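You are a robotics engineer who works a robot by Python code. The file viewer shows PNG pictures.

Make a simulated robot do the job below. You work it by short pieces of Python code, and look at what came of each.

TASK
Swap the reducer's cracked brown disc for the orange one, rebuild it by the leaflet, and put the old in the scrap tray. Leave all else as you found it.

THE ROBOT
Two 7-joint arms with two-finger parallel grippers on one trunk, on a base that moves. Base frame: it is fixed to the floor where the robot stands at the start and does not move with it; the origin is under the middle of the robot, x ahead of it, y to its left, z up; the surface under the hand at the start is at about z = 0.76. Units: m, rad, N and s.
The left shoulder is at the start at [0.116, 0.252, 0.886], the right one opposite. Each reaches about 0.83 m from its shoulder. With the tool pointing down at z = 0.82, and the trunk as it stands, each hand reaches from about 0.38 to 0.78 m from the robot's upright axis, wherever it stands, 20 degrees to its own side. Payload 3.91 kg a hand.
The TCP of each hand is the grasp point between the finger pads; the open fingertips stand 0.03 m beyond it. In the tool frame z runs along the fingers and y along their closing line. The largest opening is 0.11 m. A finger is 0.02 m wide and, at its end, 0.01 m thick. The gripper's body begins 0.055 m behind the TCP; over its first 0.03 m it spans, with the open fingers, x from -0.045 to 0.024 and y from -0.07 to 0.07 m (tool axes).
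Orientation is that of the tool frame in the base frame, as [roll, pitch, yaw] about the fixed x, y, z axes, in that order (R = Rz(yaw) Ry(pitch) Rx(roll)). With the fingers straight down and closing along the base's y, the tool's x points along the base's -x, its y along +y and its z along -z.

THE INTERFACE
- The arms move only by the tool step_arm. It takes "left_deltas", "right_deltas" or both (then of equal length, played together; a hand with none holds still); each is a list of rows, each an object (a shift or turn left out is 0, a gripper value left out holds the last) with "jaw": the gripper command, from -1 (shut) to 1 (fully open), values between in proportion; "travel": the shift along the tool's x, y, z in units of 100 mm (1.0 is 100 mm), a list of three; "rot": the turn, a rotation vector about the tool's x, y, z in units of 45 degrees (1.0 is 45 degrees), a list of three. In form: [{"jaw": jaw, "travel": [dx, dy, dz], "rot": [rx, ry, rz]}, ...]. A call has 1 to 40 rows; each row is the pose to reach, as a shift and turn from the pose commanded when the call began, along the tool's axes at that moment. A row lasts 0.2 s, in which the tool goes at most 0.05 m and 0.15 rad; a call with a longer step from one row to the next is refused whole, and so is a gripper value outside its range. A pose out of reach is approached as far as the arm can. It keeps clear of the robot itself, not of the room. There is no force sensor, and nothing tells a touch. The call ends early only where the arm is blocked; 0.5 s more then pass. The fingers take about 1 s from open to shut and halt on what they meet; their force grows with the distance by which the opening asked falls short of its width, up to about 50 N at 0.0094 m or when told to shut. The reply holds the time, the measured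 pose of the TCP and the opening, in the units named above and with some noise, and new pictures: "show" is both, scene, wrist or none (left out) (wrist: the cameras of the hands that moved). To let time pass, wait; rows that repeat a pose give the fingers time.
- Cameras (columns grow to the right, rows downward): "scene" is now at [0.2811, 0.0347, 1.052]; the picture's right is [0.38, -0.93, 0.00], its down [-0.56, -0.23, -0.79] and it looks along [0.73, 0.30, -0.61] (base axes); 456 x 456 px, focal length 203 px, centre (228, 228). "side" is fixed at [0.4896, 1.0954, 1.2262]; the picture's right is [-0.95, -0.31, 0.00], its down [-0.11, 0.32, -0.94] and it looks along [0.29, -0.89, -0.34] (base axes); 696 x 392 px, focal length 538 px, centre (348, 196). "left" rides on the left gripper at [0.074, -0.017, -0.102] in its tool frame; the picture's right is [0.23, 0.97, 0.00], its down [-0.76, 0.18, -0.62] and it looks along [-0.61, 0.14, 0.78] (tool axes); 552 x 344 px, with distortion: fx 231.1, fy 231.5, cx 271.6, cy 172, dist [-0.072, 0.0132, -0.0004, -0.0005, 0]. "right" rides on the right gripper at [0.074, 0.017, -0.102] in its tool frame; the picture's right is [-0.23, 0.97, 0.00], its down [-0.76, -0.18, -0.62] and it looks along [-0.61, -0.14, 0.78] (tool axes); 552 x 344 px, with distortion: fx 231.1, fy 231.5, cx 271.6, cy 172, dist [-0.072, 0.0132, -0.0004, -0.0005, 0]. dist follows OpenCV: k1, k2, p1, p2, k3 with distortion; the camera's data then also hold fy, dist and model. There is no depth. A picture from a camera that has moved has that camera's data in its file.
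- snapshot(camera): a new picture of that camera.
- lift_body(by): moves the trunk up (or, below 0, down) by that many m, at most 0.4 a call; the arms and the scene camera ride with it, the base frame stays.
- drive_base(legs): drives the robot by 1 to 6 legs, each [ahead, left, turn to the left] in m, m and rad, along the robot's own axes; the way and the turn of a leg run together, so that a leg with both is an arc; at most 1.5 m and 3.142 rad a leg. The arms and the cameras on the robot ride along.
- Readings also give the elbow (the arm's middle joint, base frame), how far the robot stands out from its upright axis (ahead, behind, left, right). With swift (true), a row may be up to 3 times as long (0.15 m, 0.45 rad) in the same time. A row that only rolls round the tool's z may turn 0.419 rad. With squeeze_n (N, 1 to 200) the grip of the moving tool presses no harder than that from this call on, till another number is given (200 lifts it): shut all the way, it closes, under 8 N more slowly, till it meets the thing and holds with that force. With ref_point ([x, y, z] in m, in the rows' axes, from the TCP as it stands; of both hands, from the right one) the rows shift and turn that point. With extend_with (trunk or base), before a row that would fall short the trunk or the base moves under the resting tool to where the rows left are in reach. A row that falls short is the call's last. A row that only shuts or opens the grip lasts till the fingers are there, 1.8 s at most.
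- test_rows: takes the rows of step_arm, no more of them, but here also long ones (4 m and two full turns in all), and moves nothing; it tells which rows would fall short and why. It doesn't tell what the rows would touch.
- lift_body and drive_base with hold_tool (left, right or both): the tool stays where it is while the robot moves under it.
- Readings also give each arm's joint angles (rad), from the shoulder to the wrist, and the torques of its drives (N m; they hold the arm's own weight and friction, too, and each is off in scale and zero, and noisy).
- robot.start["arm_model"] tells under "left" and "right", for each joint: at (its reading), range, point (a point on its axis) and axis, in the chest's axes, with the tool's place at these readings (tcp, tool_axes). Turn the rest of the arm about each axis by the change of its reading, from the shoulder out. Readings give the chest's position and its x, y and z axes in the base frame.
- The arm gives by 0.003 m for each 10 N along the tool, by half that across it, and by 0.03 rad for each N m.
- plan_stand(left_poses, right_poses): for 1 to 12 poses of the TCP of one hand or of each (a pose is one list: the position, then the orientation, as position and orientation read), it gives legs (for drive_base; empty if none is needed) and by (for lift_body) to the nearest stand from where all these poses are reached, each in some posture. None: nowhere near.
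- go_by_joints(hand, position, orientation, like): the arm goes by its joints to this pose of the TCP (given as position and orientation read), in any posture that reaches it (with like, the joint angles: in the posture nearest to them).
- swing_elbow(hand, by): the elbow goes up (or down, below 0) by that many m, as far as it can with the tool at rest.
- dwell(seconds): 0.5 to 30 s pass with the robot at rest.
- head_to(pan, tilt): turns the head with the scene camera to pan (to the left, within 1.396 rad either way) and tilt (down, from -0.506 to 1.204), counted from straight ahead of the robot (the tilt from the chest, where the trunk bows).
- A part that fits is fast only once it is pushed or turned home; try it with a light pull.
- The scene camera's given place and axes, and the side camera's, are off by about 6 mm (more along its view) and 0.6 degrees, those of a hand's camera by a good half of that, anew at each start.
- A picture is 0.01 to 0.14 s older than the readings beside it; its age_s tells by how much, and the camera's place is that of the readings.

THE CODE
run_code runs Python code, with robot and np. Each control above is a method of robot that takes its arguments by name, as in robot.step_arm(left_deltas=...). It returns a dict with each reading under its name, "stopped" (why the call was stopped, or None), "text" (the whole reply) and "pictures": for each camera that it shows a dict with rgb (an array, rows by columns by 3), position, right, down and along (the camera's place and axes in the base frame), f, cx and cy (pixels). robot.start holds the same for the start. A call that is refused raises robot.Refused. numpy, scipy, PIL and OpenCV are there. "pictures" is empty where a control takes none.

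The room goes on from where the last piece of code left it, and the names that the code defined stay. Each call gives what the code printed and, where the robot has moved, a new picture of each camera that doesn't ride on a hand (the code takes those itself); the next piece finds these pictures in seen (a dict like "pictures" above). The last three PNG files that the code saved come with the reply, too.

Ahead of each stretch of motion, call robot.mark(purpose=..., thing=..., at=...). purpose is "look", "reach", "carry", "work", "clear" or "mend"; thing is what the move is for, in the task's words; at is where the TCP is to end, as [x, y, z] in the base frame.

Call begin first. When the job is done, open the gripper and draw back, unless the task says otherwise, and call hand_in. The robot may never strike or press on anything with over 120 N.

Request:
begin()

```text
The code runs in /workdir/runs/start0.
time_s: 0.0
left_position: [0.4006, 0.4446, 1.1037]
left_orientation: [-3.141, 0.0, 3.141]
left_opening: 0.1102
left_joint angles: [0.778, 2.416, 0.372, 1.372, 2.414, -2.011, 0.15]
left_joint torques: [6.35, 9.16, 4.62, -4.09, -0.03, 0.02, 0.03]
left_elbow: [0.1314, 0.4644, 1.1439]
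right_position: [0.4845, -0.0164, 1.0014]
right_orientation: [3.14, 0.001, 3.141]
right_opening: 0.1099
right_joint angles: [2.786, 0.168, -1.264, 1.374, -1.136, 2.011, -1.759]
right_joint torques: [18.65, 1.05, 7.03, -0.27, 0.19, 0.36, 0.03]
right_elbow: [0.4089, -0.2796, 1.0475]
trunk travel left (down, up): [-0.15, 0.364]
robot x, y, heading: [-0.0016, 0.0009, 0.004]
stands out: [0.53, 0.324, 0.54, 0.352]
chest position: [0.1012, -0.0016, 0.8994]
chest axes: [[0.7435, 0.0, -0.6687], [0.0, 1.0, 0.0], [0.6687, 0.0, 0.7435]]
head pan, tilt: [0.389, 0.653]
at 0 s; pictures: scene, side
```

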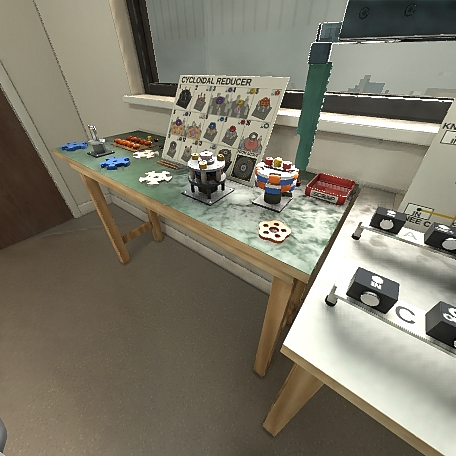

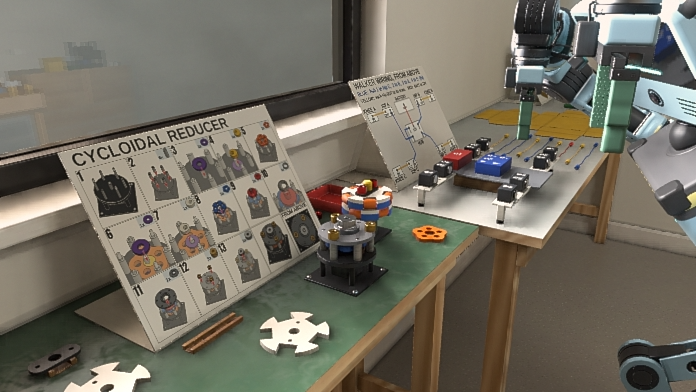

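```python
from PIL import Image
import json
print(robot.start.keys())
print(robot.start['text'])
print(robot.start['arm_model'])
def up(p,name,box=None,s=3):
    a=p['rgb'] if isinstance(p,dict) else p
    im=Image.fromarray(a)
    if box: im=im.crop(box)
    im=im.resize((int(im.width*s),int(im.height*s)),Image.LANCZOS); im.save(name)
P=robot.start['pictures']
for k,v in P.items(): print(k,{a:b for a,b in v.items() if a!='rgb'})
up(P['side'],'a.png',(50,90,330,360),4.5)
up(P['side'],'b.png',(280,160,480,310),6)
up(P['scene'],'c.png',(150,60,370,260),5)
```

```text
dict_keys(['stopped', 'text', 'time_s', 'left_position', 'left_orientation', 'left_opening', 'left_joint angles', 'left_joint torques', 'left_elbow', 'right_position', 'right_orientation', 'right_opening', 'right_joint angles', 'right_joint torques', 'right_elbow', 'trunk travel left (down, up)', 'robot x, y, heading', 'stands out', 'chest position', 'chest axes', 'head pan, tilt', 'pictures', 'arm_model'])
time_s: 0.0
left_position: [0.4006, 0.4446, 1.1037]
left_orientation: [-3.141, 0.0, 3.141]
left_opening: 0.1102
left_joint angles: [0.778, 2.416, 0.372, 1.372, 2.414, -2.011, 0.15]
left_joint torques: [6.35, 9.16, 4.62, -4.09, -0.03, 0.02, 0.03]
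left_elbow: [0.1314, 0.4644, 1.1439]
right_position: [0.4845, -0.0164, 1.0014]
right_orientation: [3.14, 0.001, 3.141]
right_opening: 0.1099
right_joint angles: [2.786, 0.168, -1.264, 1.374, -1.136, 2.011, -1.759]
right_joint torques: [18.65, 1.05, 7.03, -0.27, 0.19, 0.36, 0.03]
right_elbow: [0.4089, -0.2796, 1.0475]
trunk travel left (down, up): [-0.15, 0.364]
robot x, y, heading: [-0.0016, 0.0009, 0.004]
stands out: [0.53, 0.324, 0.54, 0.352]
chest position: [0.1012, -0.0016, 0.8994]
chest axes: [[0.7435, 0.0, -0.6687], [0.0, 1.0, 0.0], [0.6687, 0.0, 0.7435]]
head pan, tilt: [0.389, 0.653]
{'left': {'at': [0.77842, 2.41519, 0.37193, 1.37235, 2.41414, -2.0101, 0.15062], 'range': [[-1.15192, 2.96706], [-0.40143, 2.56563], [-2.56563, 2.56563], [0.03491, 2.51327], [-2.86234, 2.86234], [-2.00713, 2.00713], [-3.00197, 3.00197]], 'point': [[0.02, 0.182, 0.0], [0.02, 0.252, 0.0], [-0.0324, 0.3183, 0.0531], [-0.1399, 0.4649, 0.2019], [-0.1208, 0.4727, 0.3026], [-0.0413, 0.4444, 0.4937], [-0.0045, 0.4444, 0.4528]], 'axis': [[0.0, -1.0, 0.0], [0.7121, 0.0, 0.7021], [0.5249, -0.6642, -0.5323], [0.6932, 0.6965, -0.1854], [-0.3807, 0.1355, -0.9147], [-0.1108, -0.9888, -0.1003], [-0.669, -0.0004, 0.7433]], 'slides': [False, False, False, False, False, False, False], 'tcp': [0.0858, 0.4445, 0.3525], 'tool_axes': [[-0.7433, -0.0006, -0.669], [-0.0007, 1.0, -0.0001], [0.669, 0.0004, -0.7433]]}, 'right': {'at': [2.78555, 0.16685, -1.26275, 1.37427, -1.13551, 2.00992, -1.76016], 'range': [[-1.15192, 2.96706], [-0.40143, 2.56563], [-2.56563, 2.56563], [0.03491, 2.51327], [-2.86234, 2.86234], [-2.00713, 2.00713], [-3.00197, 3.00197]], 'point': [[0.02, -0.182, 0.0], [0.02, -0.252, 0.0], [0.0543, -0.2686, 0.0923], [0.1275, -0.2791, 0.3152], [0.1235, -0.2021, 0.3831], [0.0907, -0.0163, 0.4729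], [0.1274, -0.0164, 0.432]], 'axis': [[0.0, -1.0, 0.0], [0.9373, 0.0, -0.3486], [0.3438, -0.1661, 0.9242], [-0.9107, -0.2989, 0.285], [-0.1574, 0.8892, 0.4297], [-0.7303, 0.1881, -0.6567], [0.6686, -0.0005, -0.7436]], 'slides': [False, False, False, False, False, False, False], 'tcp': [0.2177, -0.0164, 0.3316], 'tool_axes': [[-0.7436, -0.0001, -0.6686], [0.0002, 1.0, -0.0004], [0.6686, -0.0005, -0.7436]]}}
scene {'position': array([0.2811, 0.0347, 1.052 ]), 'right': array([ 0.3796, -0.9252,  0.    ]), 'down': array([-0.5625, -0.2308, -0.7939]), 'along': array([ 0.7345,  0.3014, -0.608 ]), 'f': 202.8, 'cx': 228.0, 'cy': 228.0, 'age_s': 0.036}
right {'position': array([ 0.4103, -0.0013,  1.1028]), 'right': array([ 2.271e-01,  9.739e-01, -5.000e-04]), 'down': array([ 0.762 , -0.1773,  0.6228]), 'along': array([ 0.6064, -0.1418, -0.7824]), 'f': 231.1, 'cx': 271.6, 'cy': 172.0, 'fy': 231.5, 'dist': array([-0.072 ,  0.0132, -0.0004, -0.0005,  0.    ]), 'model': 'radial', 'age_s': 0.024}
left {'position': array([0.326 , 0.4271, 1.2064]), 'right': array([-0.2277,  0.9737, -0.0012]), 'down': array([0.7608, 0.1787, 0.6239]), 'along': array([ 0.6078,  0.1412, -0.7814]), 'f': 231.1, 'cx': 271.6, 'cy': 172.0, 'fy': 231.5, 'dist': array([-0.072 ,  0.0132, -0.0004, -0.0005,  0.    ]), 'model': 'radial', 'age_s': 0.045}
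side {'position': array([0.4896, 1.0954, 1.2262]), 'right': array([-0.9507, -0.31  ,  0.    ]), 'down': array([-0.1056,  0.3239, -0.9402]), 'along': array([ 0.2914, -0.8939, -0.3407]), 'f': 538.5, 'cx': 348.0, 'cy': 196.0, 'age_s': 0.11}
at 0 s; pictures: a.png, b.png, c.png
```

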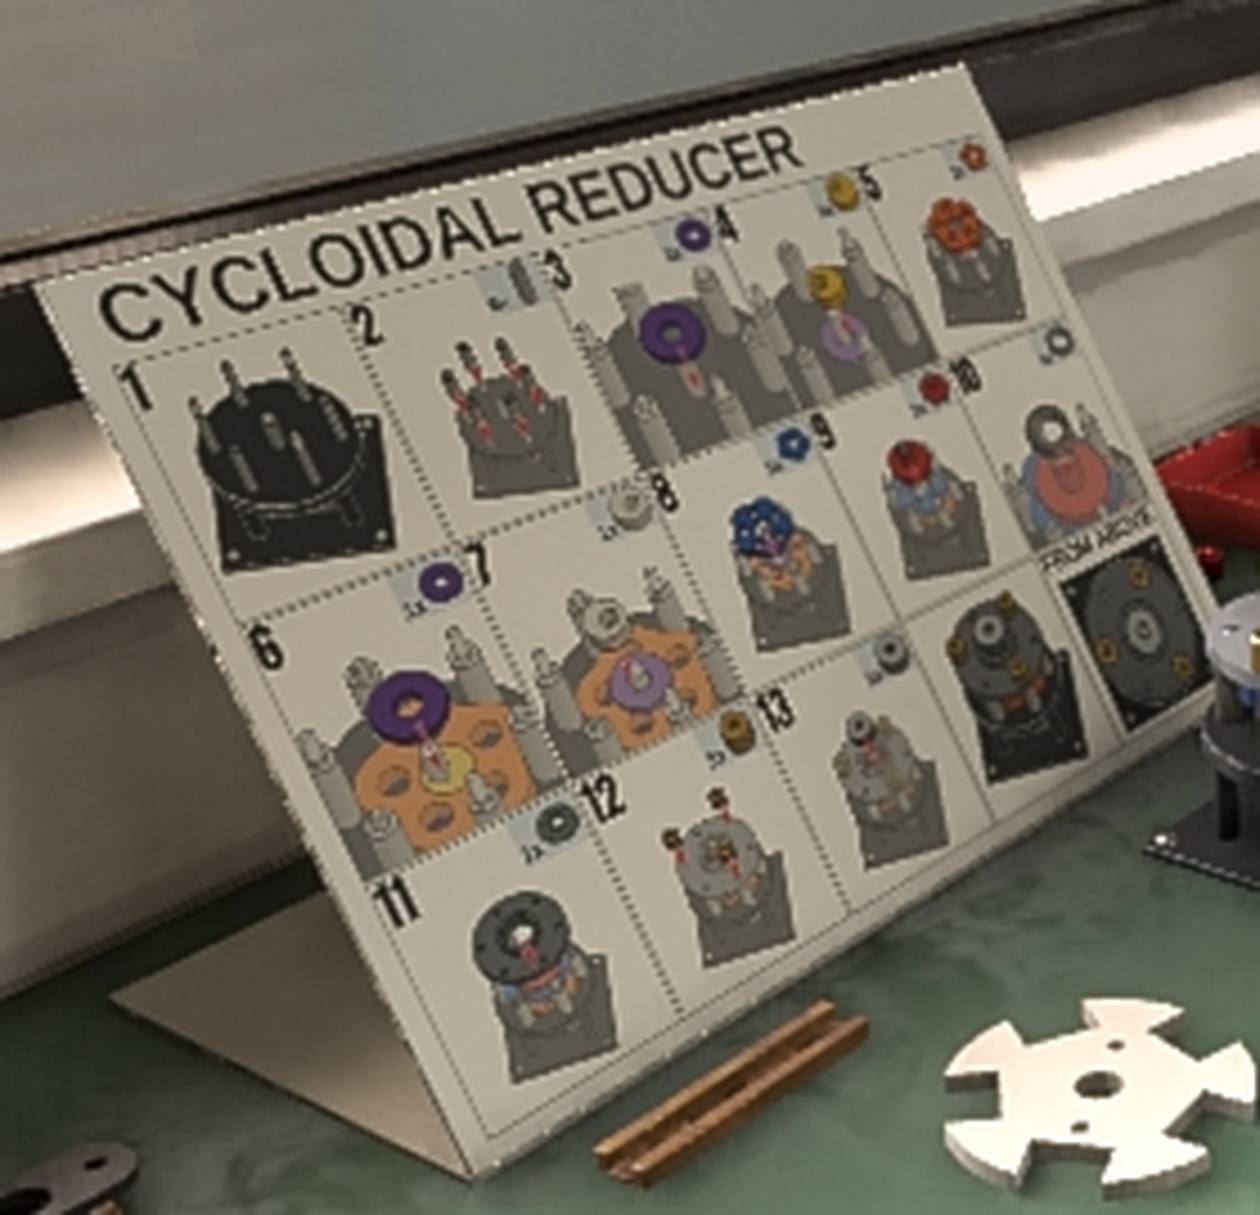

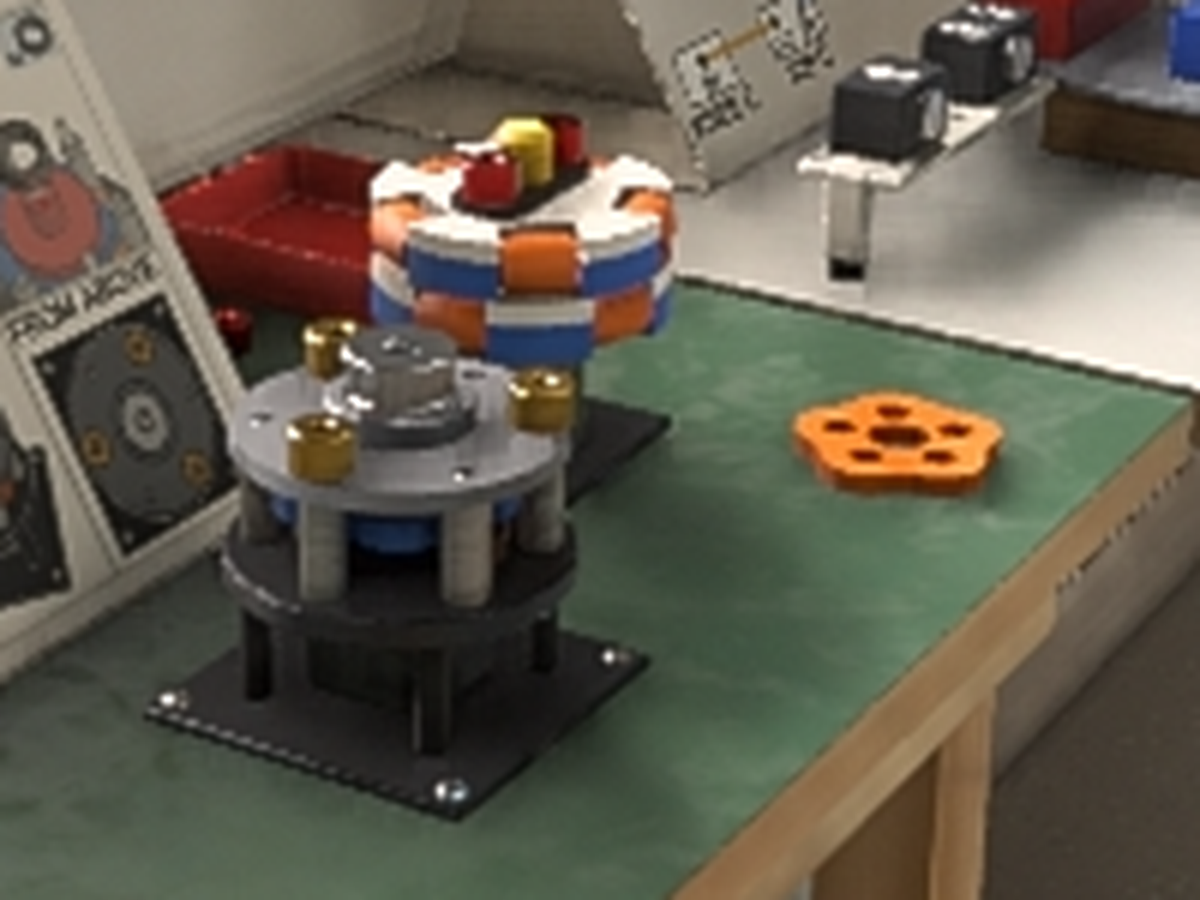

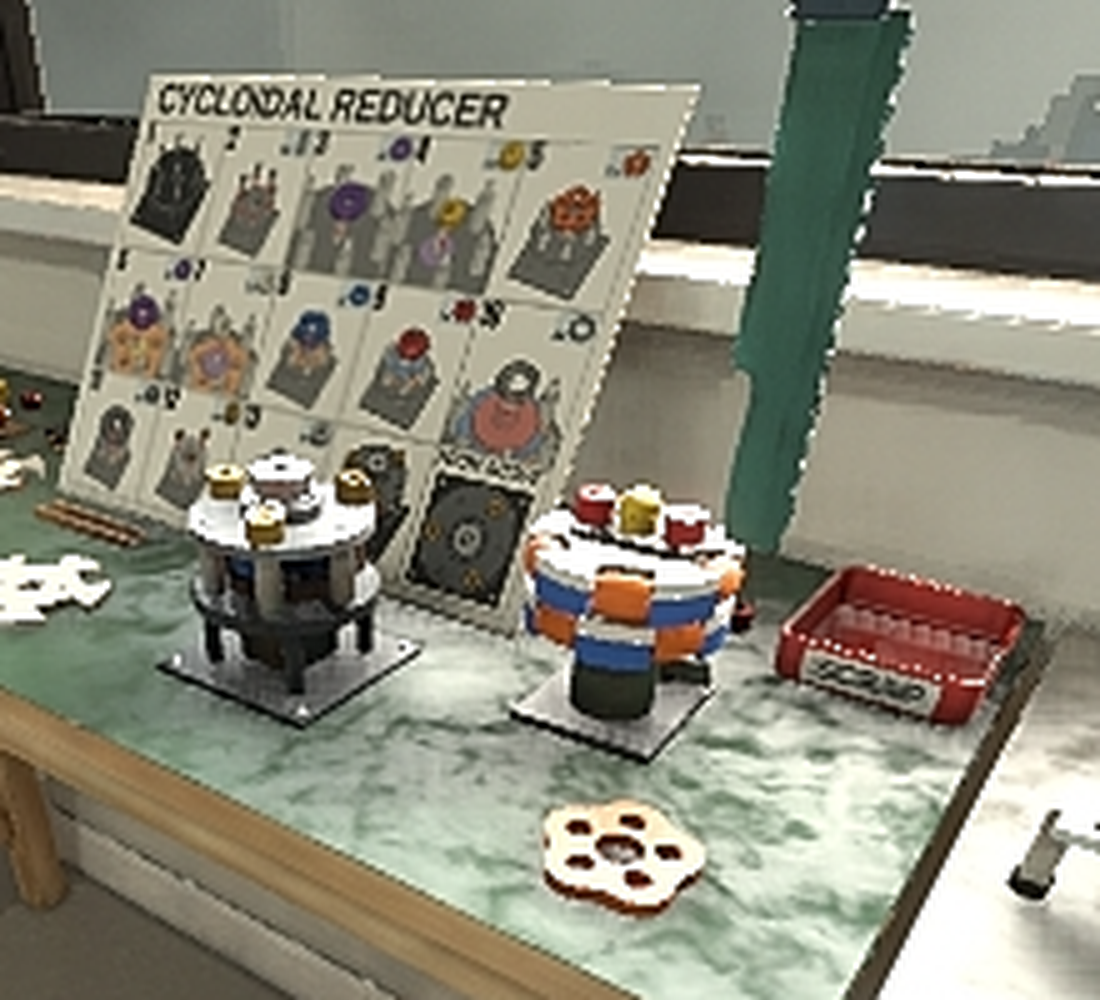

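```python
import cv2, time
def snap(cam,n=1):
    acc=[];
    for i in range(n):
        r=robot.snapshot(camera=cam)
        p=r['pictures'][cam]
        acc.append(p['rgb'].astype(np.float32))
    p=dict(p); p['rgb']=np.clip(np.mean(acc,0)+.5,0,255).astype(np.uint8)
    return p
def ray(p,u,v):
    if 'dist' in p:
        K=np.array([[p['f'],0,p['cx']],[0,p['fy'],p['cy']],[0,0,1]])
        x,y=cv2.undistortPointsIter(np.array([[[u,v]]],float),K,np.array(p['dist']),None,None,(3,50,1e-9))[0,0]
    else:
        x=(u-p['cx'])/p['f']; y=(v-p['cy'])/p['f']
    d=x*p['right']+y*p['down']+p['along']
    return d/np.linalg.norm(d)
def proj(p,X):
    X=np.atleast_2d(X)-p['position']
    z=X@p['along']; x=X@p['right']/z; y=X@p['down']/z
    if 'dist' in p:
        k1,k2,p1,p2,k3=p['dist']; r2=x*x+y*y
        f=1+k1*r2+k2*r2*r2+k3*r2**3
        x,y=x*f+2*p1*x*y+p2*(r2+2*x*x), y*f+p1*(r2+2*y*y)+2*p2*x*y
    return np.stack([x*p['f']+p['cx'],y*p.get('fy',p['f'])+p['cy']],-1)
def onz(p,u,v,z):
    d=ray(p,u,v); return p['position']+d*(z-p['position'][2])/d[2]
def tri(obs):
    A=np.zeros((3,3));b=np.zeros(3)
    for p,u,v in obs:
        d=ray(p,u,v);M=np.eye(3)-np.outer(d,d);A+=M;b+=M@p['position']
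    X=np.linalg.solve(A,b)
    return X,[np.round(proj(p,X)[0]-[u,v],2) for p,u,v in obs]
np.set_printoptions(precision=4,suppress=True)
S0=snap('side',8); C0=snap('scene',8); L0=snap('left',4); R0=snap('right',4)
print(robot.snapshot(camera='side')['text'])
up(L0,'a.png',None,2.5); up(R0,'b.png',None,2.5)
src=np.float32([[58,152],[264,104],[320,243],[154,351]])
M=cv2.getPerspectiveTransform(src,np.float32([[0,0],[1400,0],[1400,1000],[0,1000]]))
Image.fromarray(cv2.warpPerspective(S0['rgb'],M,(1400,1000),flags=cv2.INTER_CUBIC)).save('c.png')
```

```text
taken
at 0 s; pictures: a.png, b.png, c.png
```

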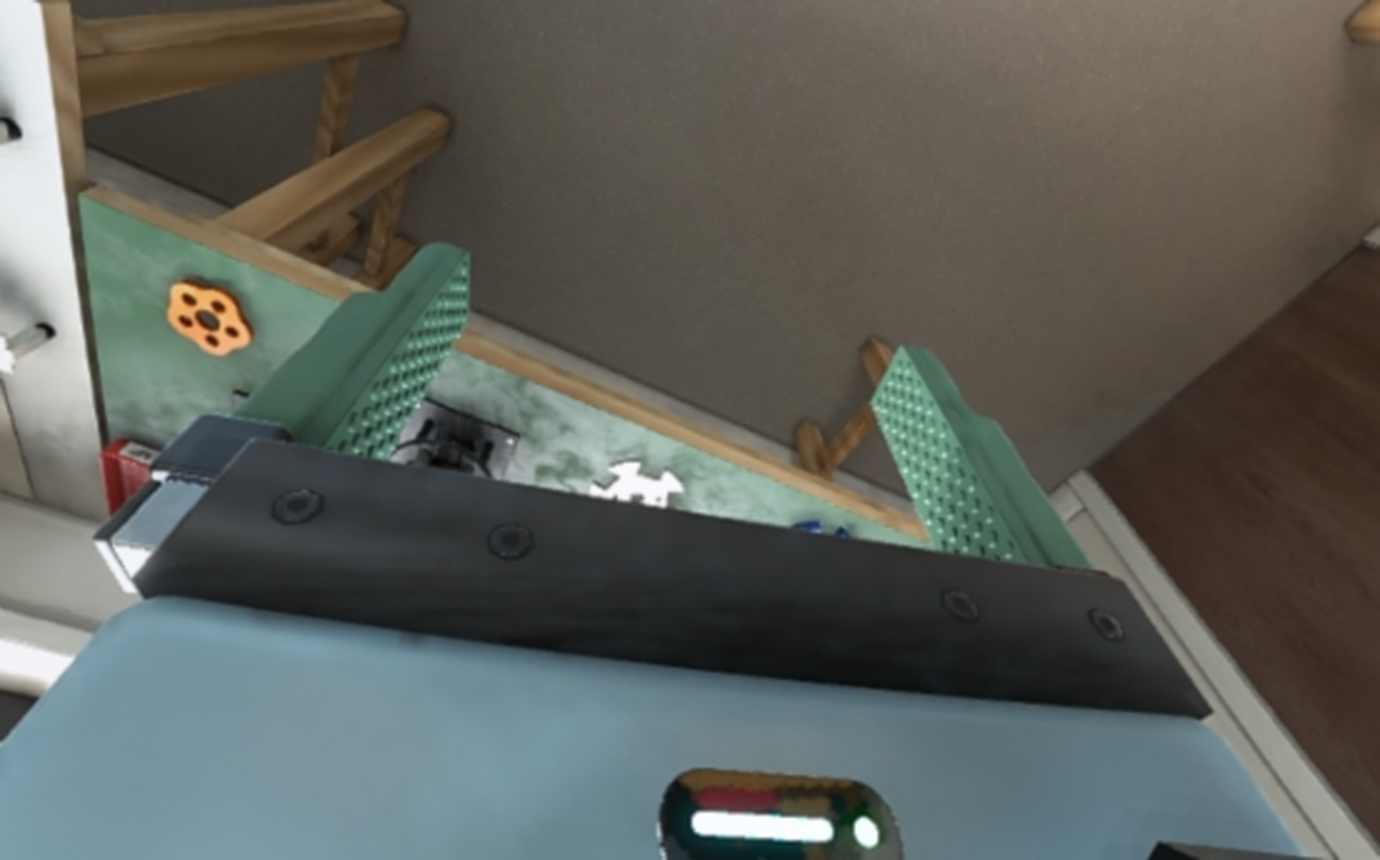

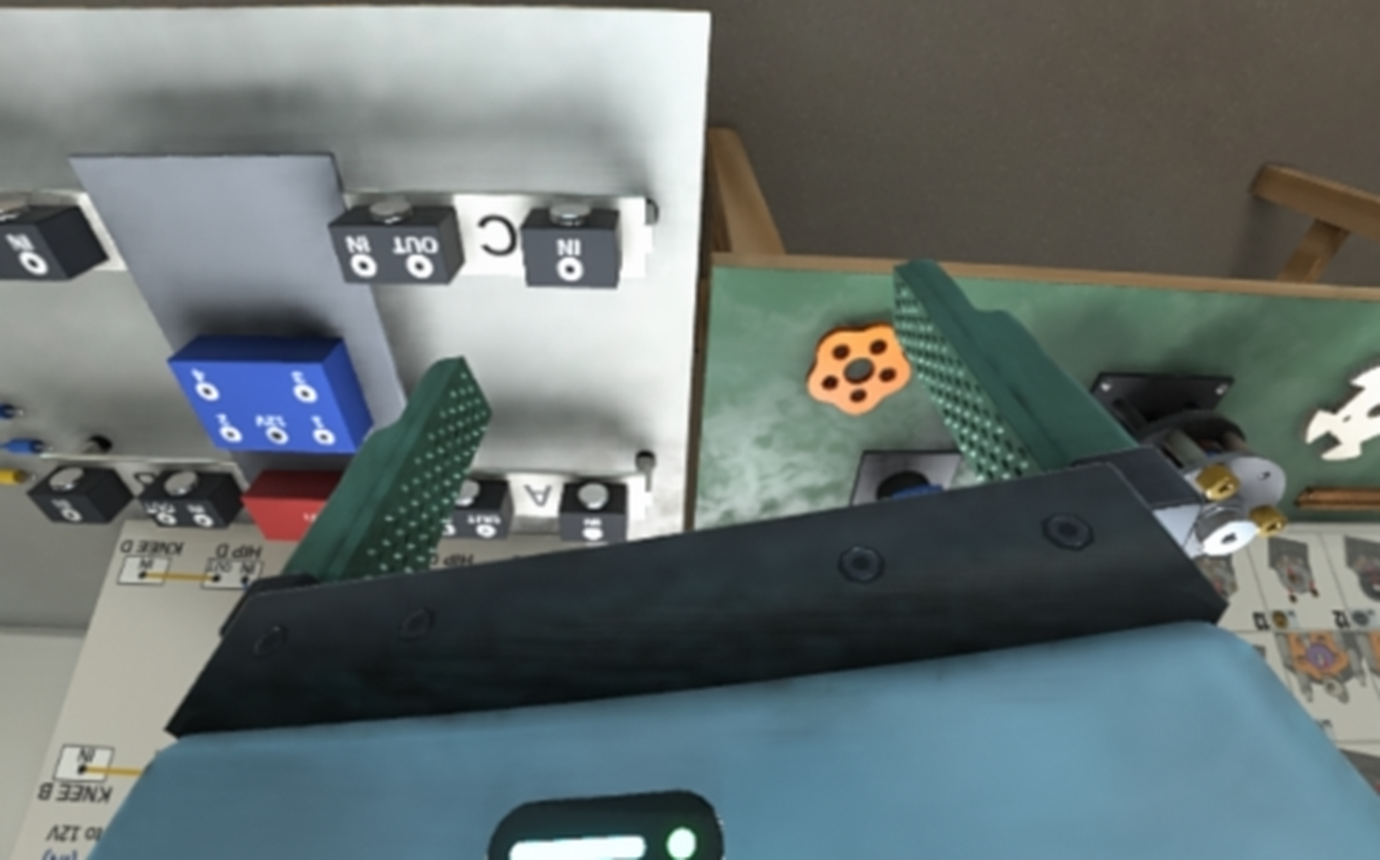

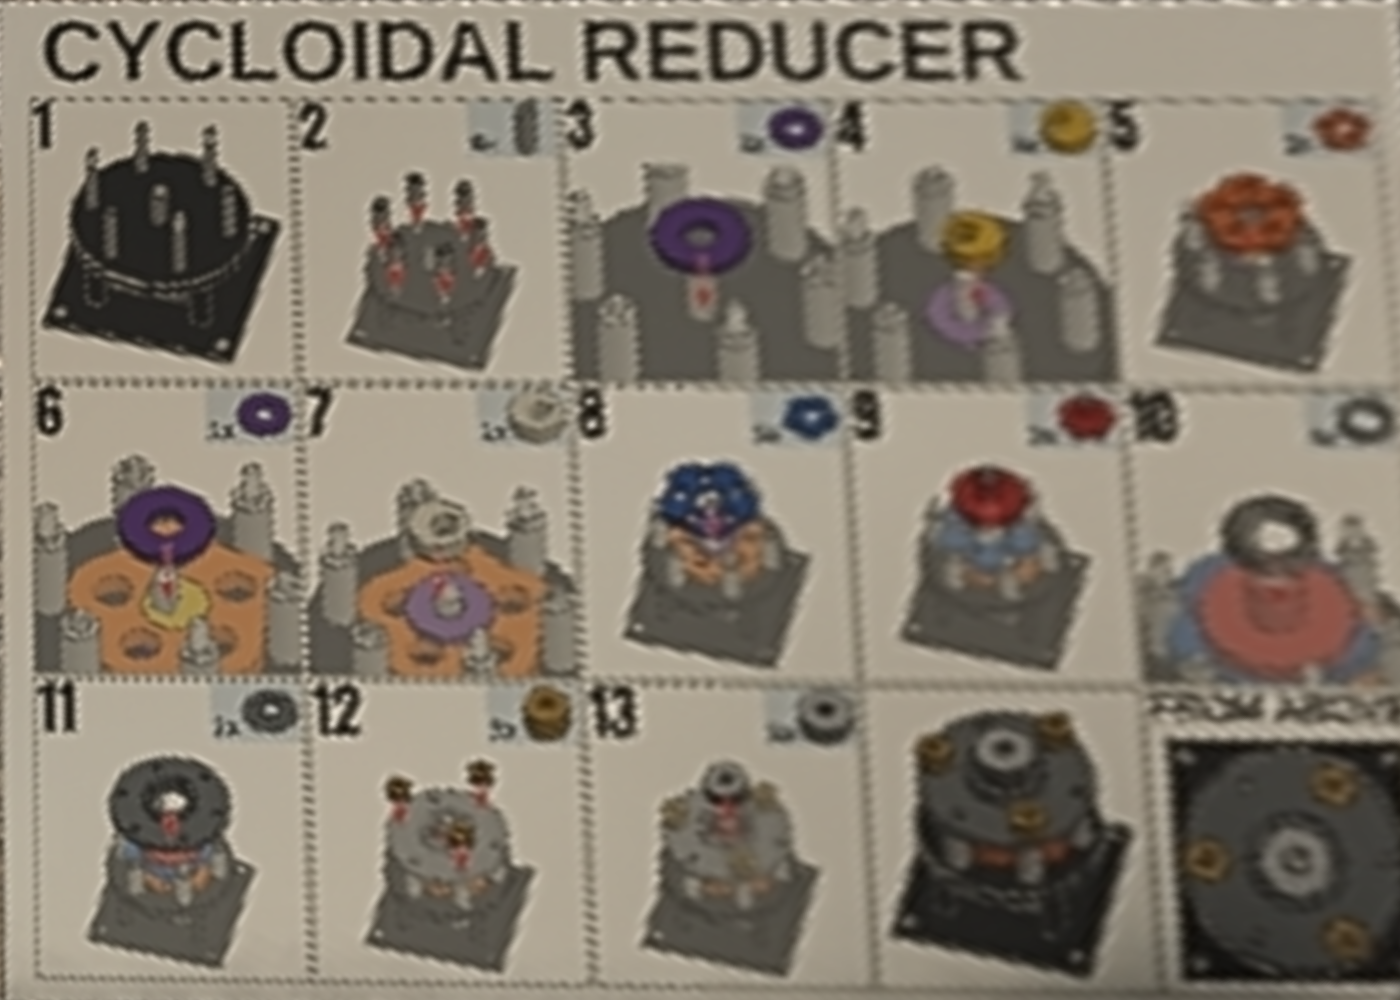

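```python
def sd(x,y): return (S0,280+(x+.5)/6-.5,160+(y+.5)/6-.5)
def sc(x,y): return (C0,150+(x+.5)/5-.5,60+(y+.5)/5-.5)
def rr(x,y): return (R0,(x+.5)/2.5-.5,(y+.5)/2.5-.5)
def ll(x,y): return (L0,(x+.5)/2.5-.5,(y+.5)/2.5-.5)
print('screw +y-x',tri([sd(450,790),sc(178,662),rr(1220,388),ll(511,441)]))
print('screw -y-x',tri([sd(615,656),sc(303,712),rr(1106,385)]))
print('knob top',tri([sd(400,347),sc(281,465),rr(1228,537)]))
print('orange',tri([sd(898,433),sc(620,848),rr(859,370),ll(207,318)]))
print('nut a',tri([sd(540,380),sc(264,513),rr(1216,484)]))
print('nut b',tri([sd(322,425),sc(227,473),rr(1268,522)]))
print('nut c',tri([sd(333,328),sc(353,477)]))
print('omni top',tri([sd(524,126),sc(640,493)]))
print('table corner',tri([sd(1192,398),(C0,311,273),rr(712,266),ll(80,195)]))
up(S0,'a.png',(295,195,395,300),11); up(C0,'b.png',(175,140,240,210),16)
up(S0,'c.png',None,2)
```

```text
screw +y-x (array([0.7216, 0.3447, 0.7716]), [array([0.77, 1.06]), array([1.51, 2.63]), array([5.41, 0.42]), array([-1.1 ,  1.93])])
screw -y-x (array([0.6993, 0.2529, 0.7731]), [array([ 0.29, -0.09]), array([1.69, 2.02]), array([4.3 , 1.35])])
knob top (array([0.7556, 0.2869, 0.8795]), [array([ 0.44, -0.28]), array([1.8 , 3.33]), array([6.43, 3.31])])
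orange (array([0.6431, 0.0731, 0.7746]), [array([1.53, 1.65]), array([0.69, 2.31]), array([2.55, 0.46]), array([-1.86,  3.05])])
nut a (array([0.7165, 0.2753, 0.8684]), [array([0.93, 0.42]), array([2.54, 3.53]), array([7.94, 3.81])])
nut b (array([0.7649, 0.325 , 0.8684]), [array([0.9 , 0.54]), array([1.94, 3.08]), array([6.88, 3.81])])
nut c (array([0.7848, 0.2648, 0.8743]), [array([-0.26, -0.87]), array([-0.23,  0.6 ])])
omni top (array([0.7716, 0.1094, 0.8894]), [array([-0.17, -0.81]), array([-0.31,  0.71])])
table corner (array([ 0.5528, -0.0114,  0.7662]), [array([0.64, 1.21]), array([-0.73,  2.81]), array([1.92, 0.84]), array([-3.36,  2.24])])
at 0 s; pictures: a.png, b.png, c.png
```

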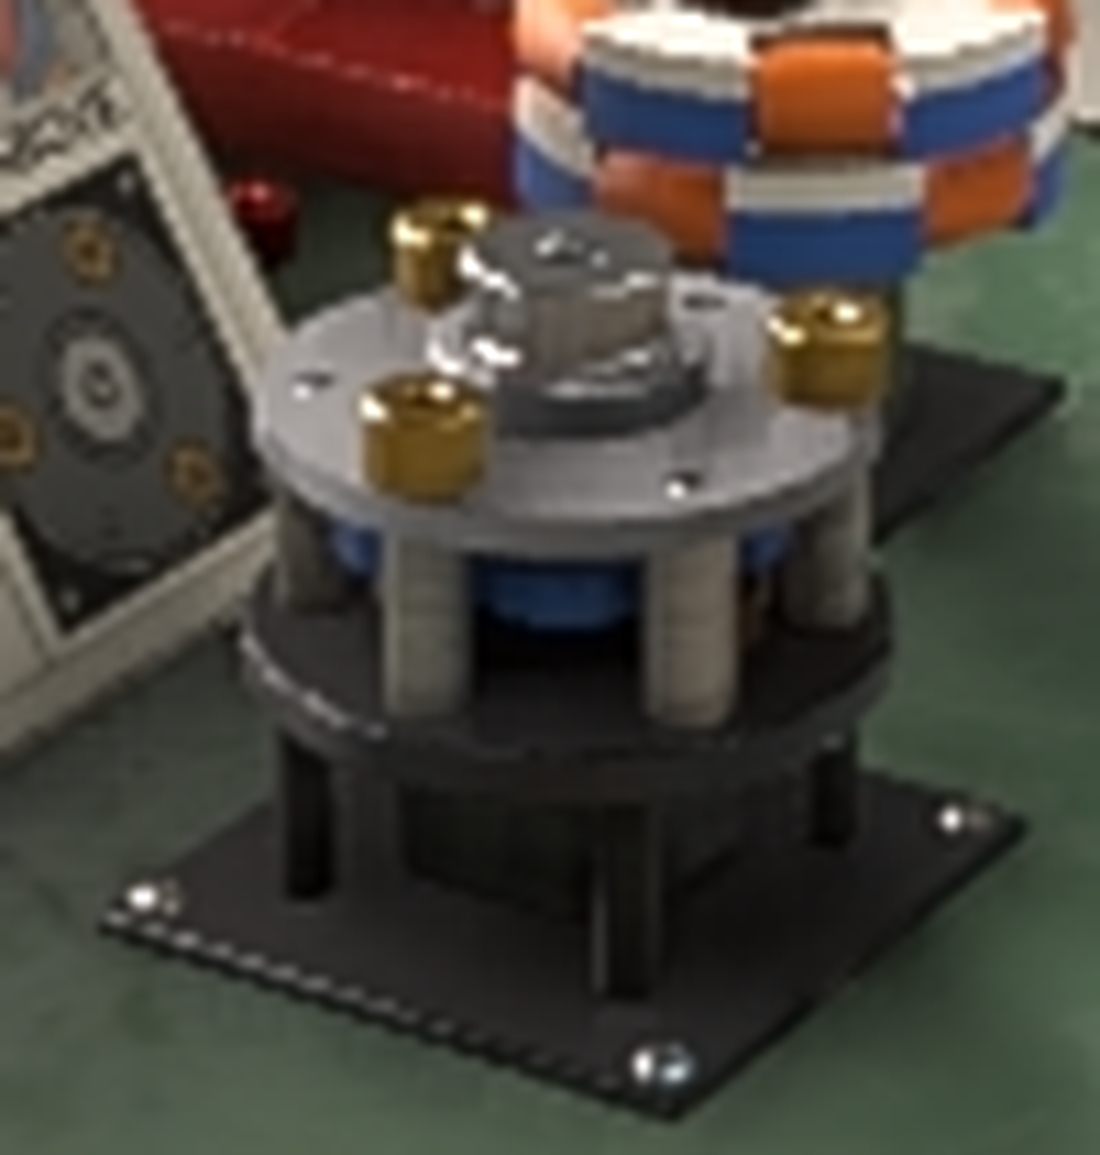

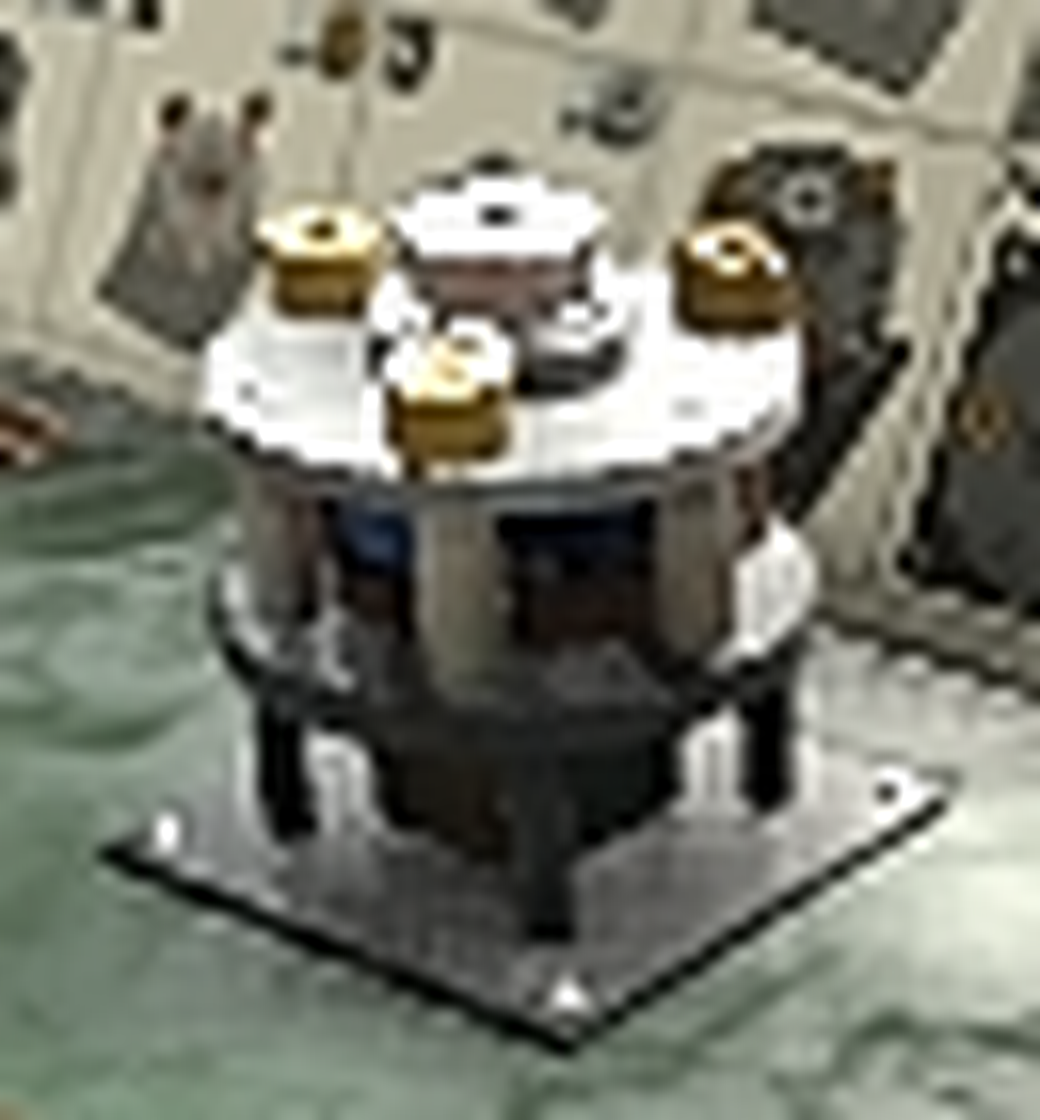

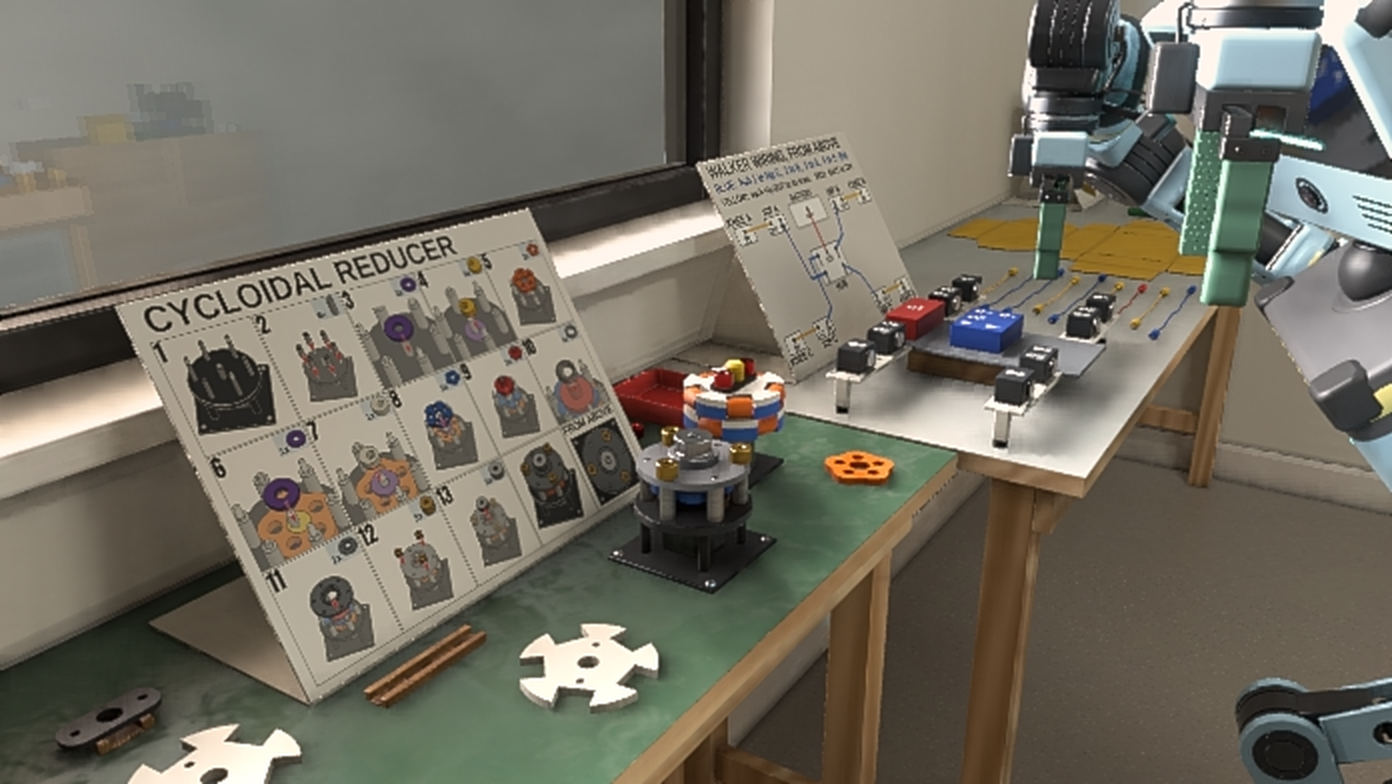

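```python
def ortho(p,cx,cy,z,w,h,res,ang=0):
    # image up = direction ang (ahead), image right = right of it
    a=np.array([np.cos(ang),np.sin(ang),0]); r=np.array([np.sin(ang),-np.cos(ang),0])
    W=int(round(w/res));H=int(round(h/res))
    uu,vv=np.meshgrid(np.arange(W)-W/2,np.arange(H)-H/2)
    X=np.array([cx,cy,z])+uu[...,None]*res*r-vv[...,None]*res*a
    q=proj(p,X.reshape(-1,3)).reshape(H,W,2).astype(np.float32)
    return cv2.remap(p['rgb'],q[...,0],q[...,1],cv2.INTER_CUBIC)
def gridded(p,cx,cy,z,w,h,res,step=0.05):
    im=np.ascontiguousarray(ortho(p,cx,cy,z,w,h,res)); H,W=im.shape[:2]
    for x in np.arange(np.ceil((cx-h/2)/step)*step,cx+h/2,step):
        v=int(round(H/2-(x-cx)/res)); cv2.line(im,(0,v),(W,v),(0,255,255),1); cv2.putText(im,'%.3f'%x,(2,v-2),0,.45,(255,255,0),1)
    for y in np.arange(np.ceil((cy-w/2)/step)*step,cy+w/2,step):
        u=int(round(W/2-(y-cy)/res)); cv2.line(im,(u,0),(u,H),(0,255,255),1); cv2.putText(im,'%.3f'%y,(u+2,12),0,.45,(255,255,0),1)
    return im
Image.fromarray(gridded(C0,0.7,0.3,0.765,1.0,0.7,0.0008,0.1)).save('a.png')
Image.fromarray(gridded(S0,0.7,0.3,0.765,1.0,0.7,0.0008,0.1)).save('b.png')
print(onz(C0,263,428,0),onz(C0,258,374,0),onz(C0,122,263,0))
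```

```text
[ 0.4666 -0.0303  0.    ] [0.6251 0.0333 0.    ] [0.901  1.0869 0.    ]
at 0 s; pictures: a.png, b.png
```

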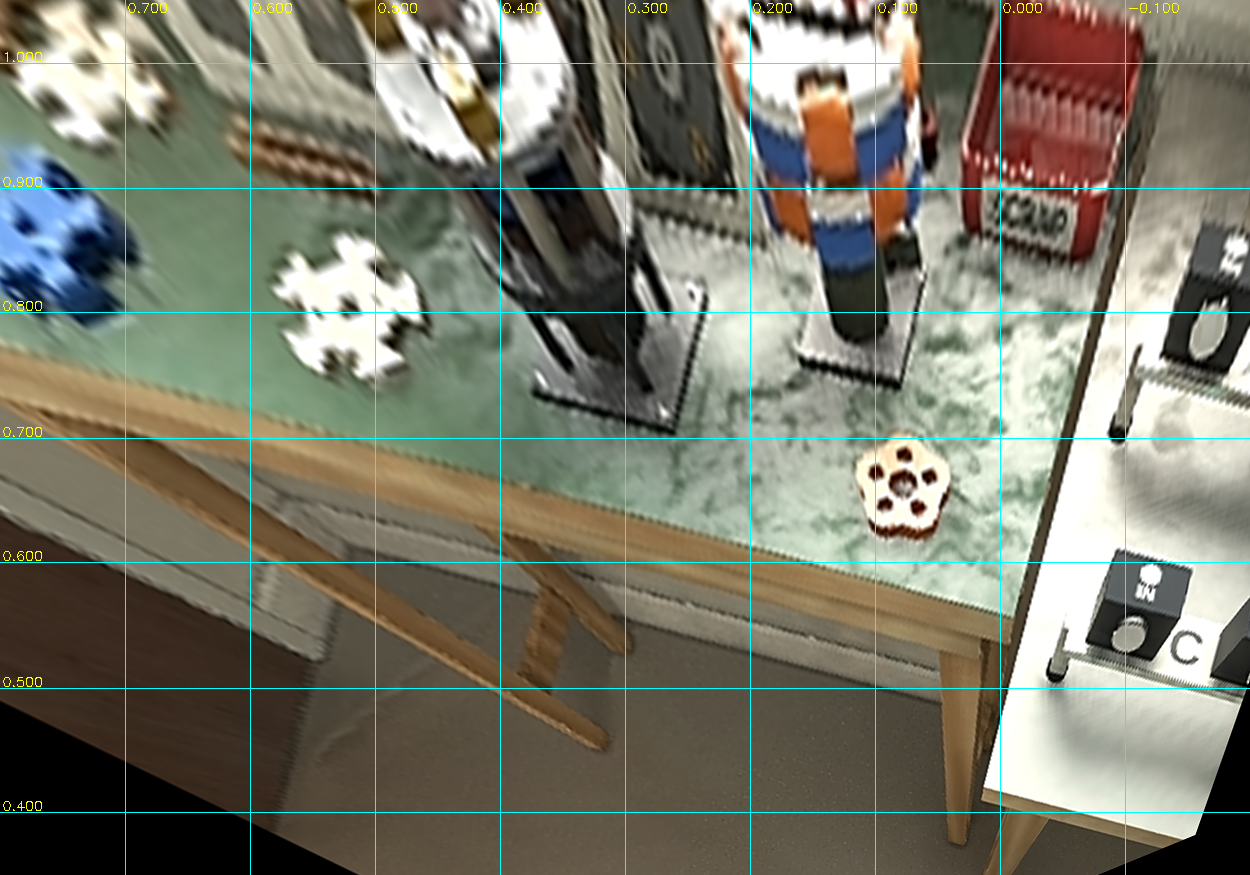

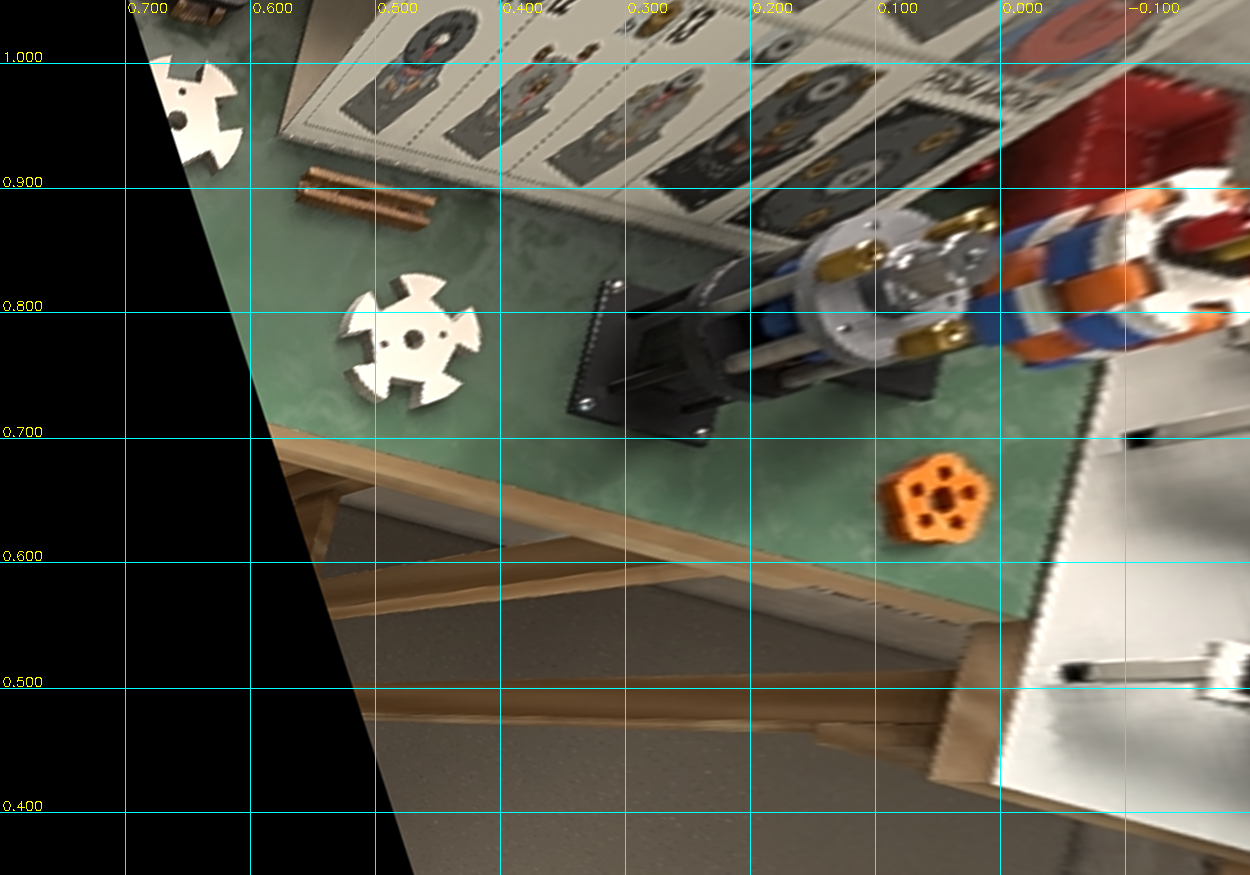

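```python
from scipy.spatial.transform import Rotation as Rot, Slerp
def Rz(a): return Rot.from_euler('z',a).as_matrix()
RD=np.diag([-1.,1,-1])
def Rdown(yaw_deg,tilt=0): # tilt>0: fingers point outward (ahead)
    return Rz(np.radians(yaw_deg))@Rot.from_euler('y',-np.radians(tilt)).as_matrix()@RD
def eul(R): return Rot.from_matrix(R).as_euler('xyz').tolist()
def Rof(e): return Rot.from_euler('xyz',e).as_matrix()
def mkrow(p0,R0_,p,R,jaw=None):
    d={'travel':(R0_.T@(np.array(p)-p0)*10).tolist(),'rot':(Rot.from_matrix(R0_.T@R).as_rotvec()/(np.pi/4)).tolist()}
    if jaw is not None: d['jaw']=float(jaw)
    return d
st=robot.start
p0=np.array(st['right_position']);Rr0=Rof(st['right_orientation'])
for name,ps in dict(
  red=[((0.547,-0.063,0.95),0),((0.547,-0.063,0.85),0),((0.547,-0.063,0.85),60),((0.547,-0.063,0.85),-60),((0.547,-0.063,0.85),-90)],
  red2=[((0.547,-0.063,0.95),0),((0.547,-0.063,0.95),90)],
  org=[((0.488,-0.297,0.95),0),((0.488,-0.297,0.8),0),((0.488,-0.297,0.8),40),((0.488,-0.297,0.8),-40)],
  tray=[((0.71,-0.345,0.95),0),((0.71,-0.345,0.82),0)],
  left=[((0.5,0.08,0.95),0),((0.5,0.08,0.8),0),((0.6,0.06,0.8),0),((0.44,0.0,0.8),0)]).items():
    r=robot.test_rows(right_deltas=[mkrow(p0,Rr0,p,Rdown(y)) for p,y in ps])
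    print(name,r['text'])
TH=np.radians(-14); nT=np.array([np.cos(TH),np.sin(TH),0]); tT=np.array([-np.sin(TH),np.cos(TH),0]); OT=np.array([0.553,-0.011,0])
def NT(n,t,z): return OT+n*nT+t*tT+np.array([0,0,z])
def toNT(X): d=np.array(X)-OT; return np.array([d@nT,d@tT,X[2]])
poses=[list(NT(.127,.337,.96))+eul(Rdown(-14)),list(NT(.127,.337,.85))+eul(Rdown(-74)),list(NT(.127,.337,.85))+eul(Rdown(46)),list(NT(.068,.103,.8))+eul(Rdown(-14)),list(NT(.29,.065,.83))+eul(Rdown(-14)),list(NT(.29,.065,.95))+eul(Rdown(-14)),list(NT(.15,.46,.8))+eul(Rdown(-14))]
print(robot.plan_stand(right_poses=[[float(x) for x in p] for p in poses])['text'])
print(robot.plan_stand(left_poses=[[float(x) for x in p] for p in poses])['text'])
for uv in [(305,192),(345,204),(355,185),(318,174)]: print(toNT(onz(C0,*uv,0.795)))
```

```text
red every row is in reach
red2 right hand would fall short: row 2 (row 2: joint 6, 7 at its end (1 is at the shoulder); short by 0.002 m and 0.489 rad; another posture of the arm reaches the last pose; with extend_with the robot looks for a place from which the rows are in reach)
org every row is in reach
tray right hand would fall short: row 1, 2 (row 1: joint 6, 7 at its end (1 is at the shoulder); short by 0.023 m and 0.0 rad; another posture of the arm reaches the last pose; with extend_with the robot looks for a place from which the rows are in reach)
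left every row is in reach
legs: [[0.3, 0.375, 0.0]]
by: 0.0
legs: [[0.15, 0.0, 0.0], [0.0, 0.0, -0.524]]
by: 0.0
[0.2487 0.1041 0.795 ]
[0.2448 0.0025 0.795 ]
[0.3766 0.003  0.795 ]
[0.3945 0.1136 0.795 ]
at 0 s; pictures: scene, side
```

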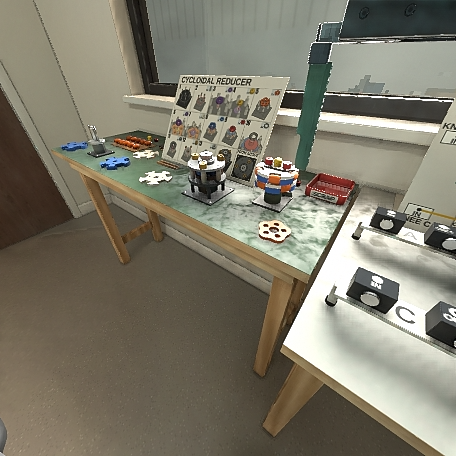

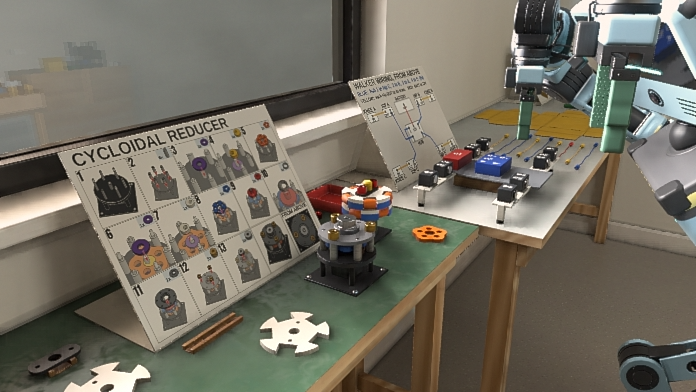

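```python
goal=NT(-0.42,0.37,0)[:2]; th=TH-0.004
d=Rz(-0.004)[:2,:2]@(goal-np.array([-0.0016,0.0009]))
V=np.array([[np.sin(th)/th,-(1-np.cos(th))/th],[(1-np.cos(th))/th,np.sin(th)/th]])
leg=np.linalg.solve(V,d); print(goal,leg)
robot.mark(purpose='reach',thing='reducer',at=[float(x) for x in NT(0.065,0.354,1.0)])
r=robot.drive_base(legs=[[float(leg[0]),float(leg[1]),float(th)]])
print(r['text'])
robot.mark(purpose='look',thing='reducer',at=[float(x) for x in r['right_position']])
r=robot.head_to(pan=-0.1,tilt=0.70)
print(r['text'])
C1=snap('scene',4);R1=snap('right',4)
up(R1,'a.png',None,2.5); up(C1,'b.png',None,2.5)
```

```text
[0.235  0.4496] [0.1816 0.4751]
time_s: 4.8
left_position: [0.744, 0.7775, 1.1046]
left_orientation: [-3.141, 0.001, 2.881]
left_opening: 0.1102
left_joint angles: [0.778, 2.416, 0.372, 1.372, 2.414, -2.011, 0.15]
left_joint torques: [6.67, 9.44, 4.51, -4.06, -0.01, 0.05, 0.03]
left_elbow: [0.4861, 0.8673, 1.1432]
right_position: [0.7062, 0.3105, 1.001]
right_orientation: [-3.142, -0.001, 2.881]
right_opening: 0.1099
right_joint angles: [2.786, 0.168, -1.264, 1.374, -1.136, 2.011, -1.759]
right_joint torques: [18.23, 1.51, 6.52, -0.87, 0.07, 0.37, 0.08]
right_elbow: [0.5595, 0.0779, 1.0464]
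trunk travel left (down, up): [-0.15, 0.364]
robot x, y, heading: [0.2407, 0.4525, -0.261]
stands out: [0.53, 0.323, 0.54, 0.352]
chest position: [0.3382, 0.4249, 0.8984]
chest axes: [[0.7183, -0.1916, -0.6688], [0.2579, 0.9662, 0.0002], [0.6461, -0.1727, 0.7435]]
head pan, tilt: [0.389, 0.653]
time_s: 6.1
left_position: [0.744, 0.7779, 1.1046]
left_orientation: [-3.141, 0.001, 2.881]
left_opening: 0.1102
left_joint angles: [0.778, 2.416, 0.372, 1.372, 2.414, -2.011, 0.15]
left_joint torques: [6.38, 9.26, 4.31, -3.94, -0.02, 0.04, 0.03]
left_elbow: [0.4861, 0.8673, 1.1432]
right_position: [0.7063, 0.3109, 1.0011]
right_orientation: [-3.142, -0.001, 2.881]
right_opening: 0.1099
right_joint angles: [2.786, 0.168, -1.264, 1.374, -1.136, 2.011, -1.759]
right_joint torques: [18.76, 1.18, 6.27, -0.41, 0.1, 0.35, -0.01]
right_elbow: [0.5595, 0.0779, 1.0464]
trunk travel left (down, up): [-0.15, 0.364]
robot x, y, heading: [0.2408, 0.4527, -0.261]
stands out: [0.53, 0.324, 0.54, 0.352]
chest position: [0.3383, 0.4253, 0.8984]
chest axes: [[0.7184, -0.1918, -0.6687], [0.2579, 0.9662, 0.0], [0.6461, -0.1725, 0.7435]]
head pan, tilt: [-0.099, 0.702]
at 6 s; pictures: scene, side, a.png, b.png
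```

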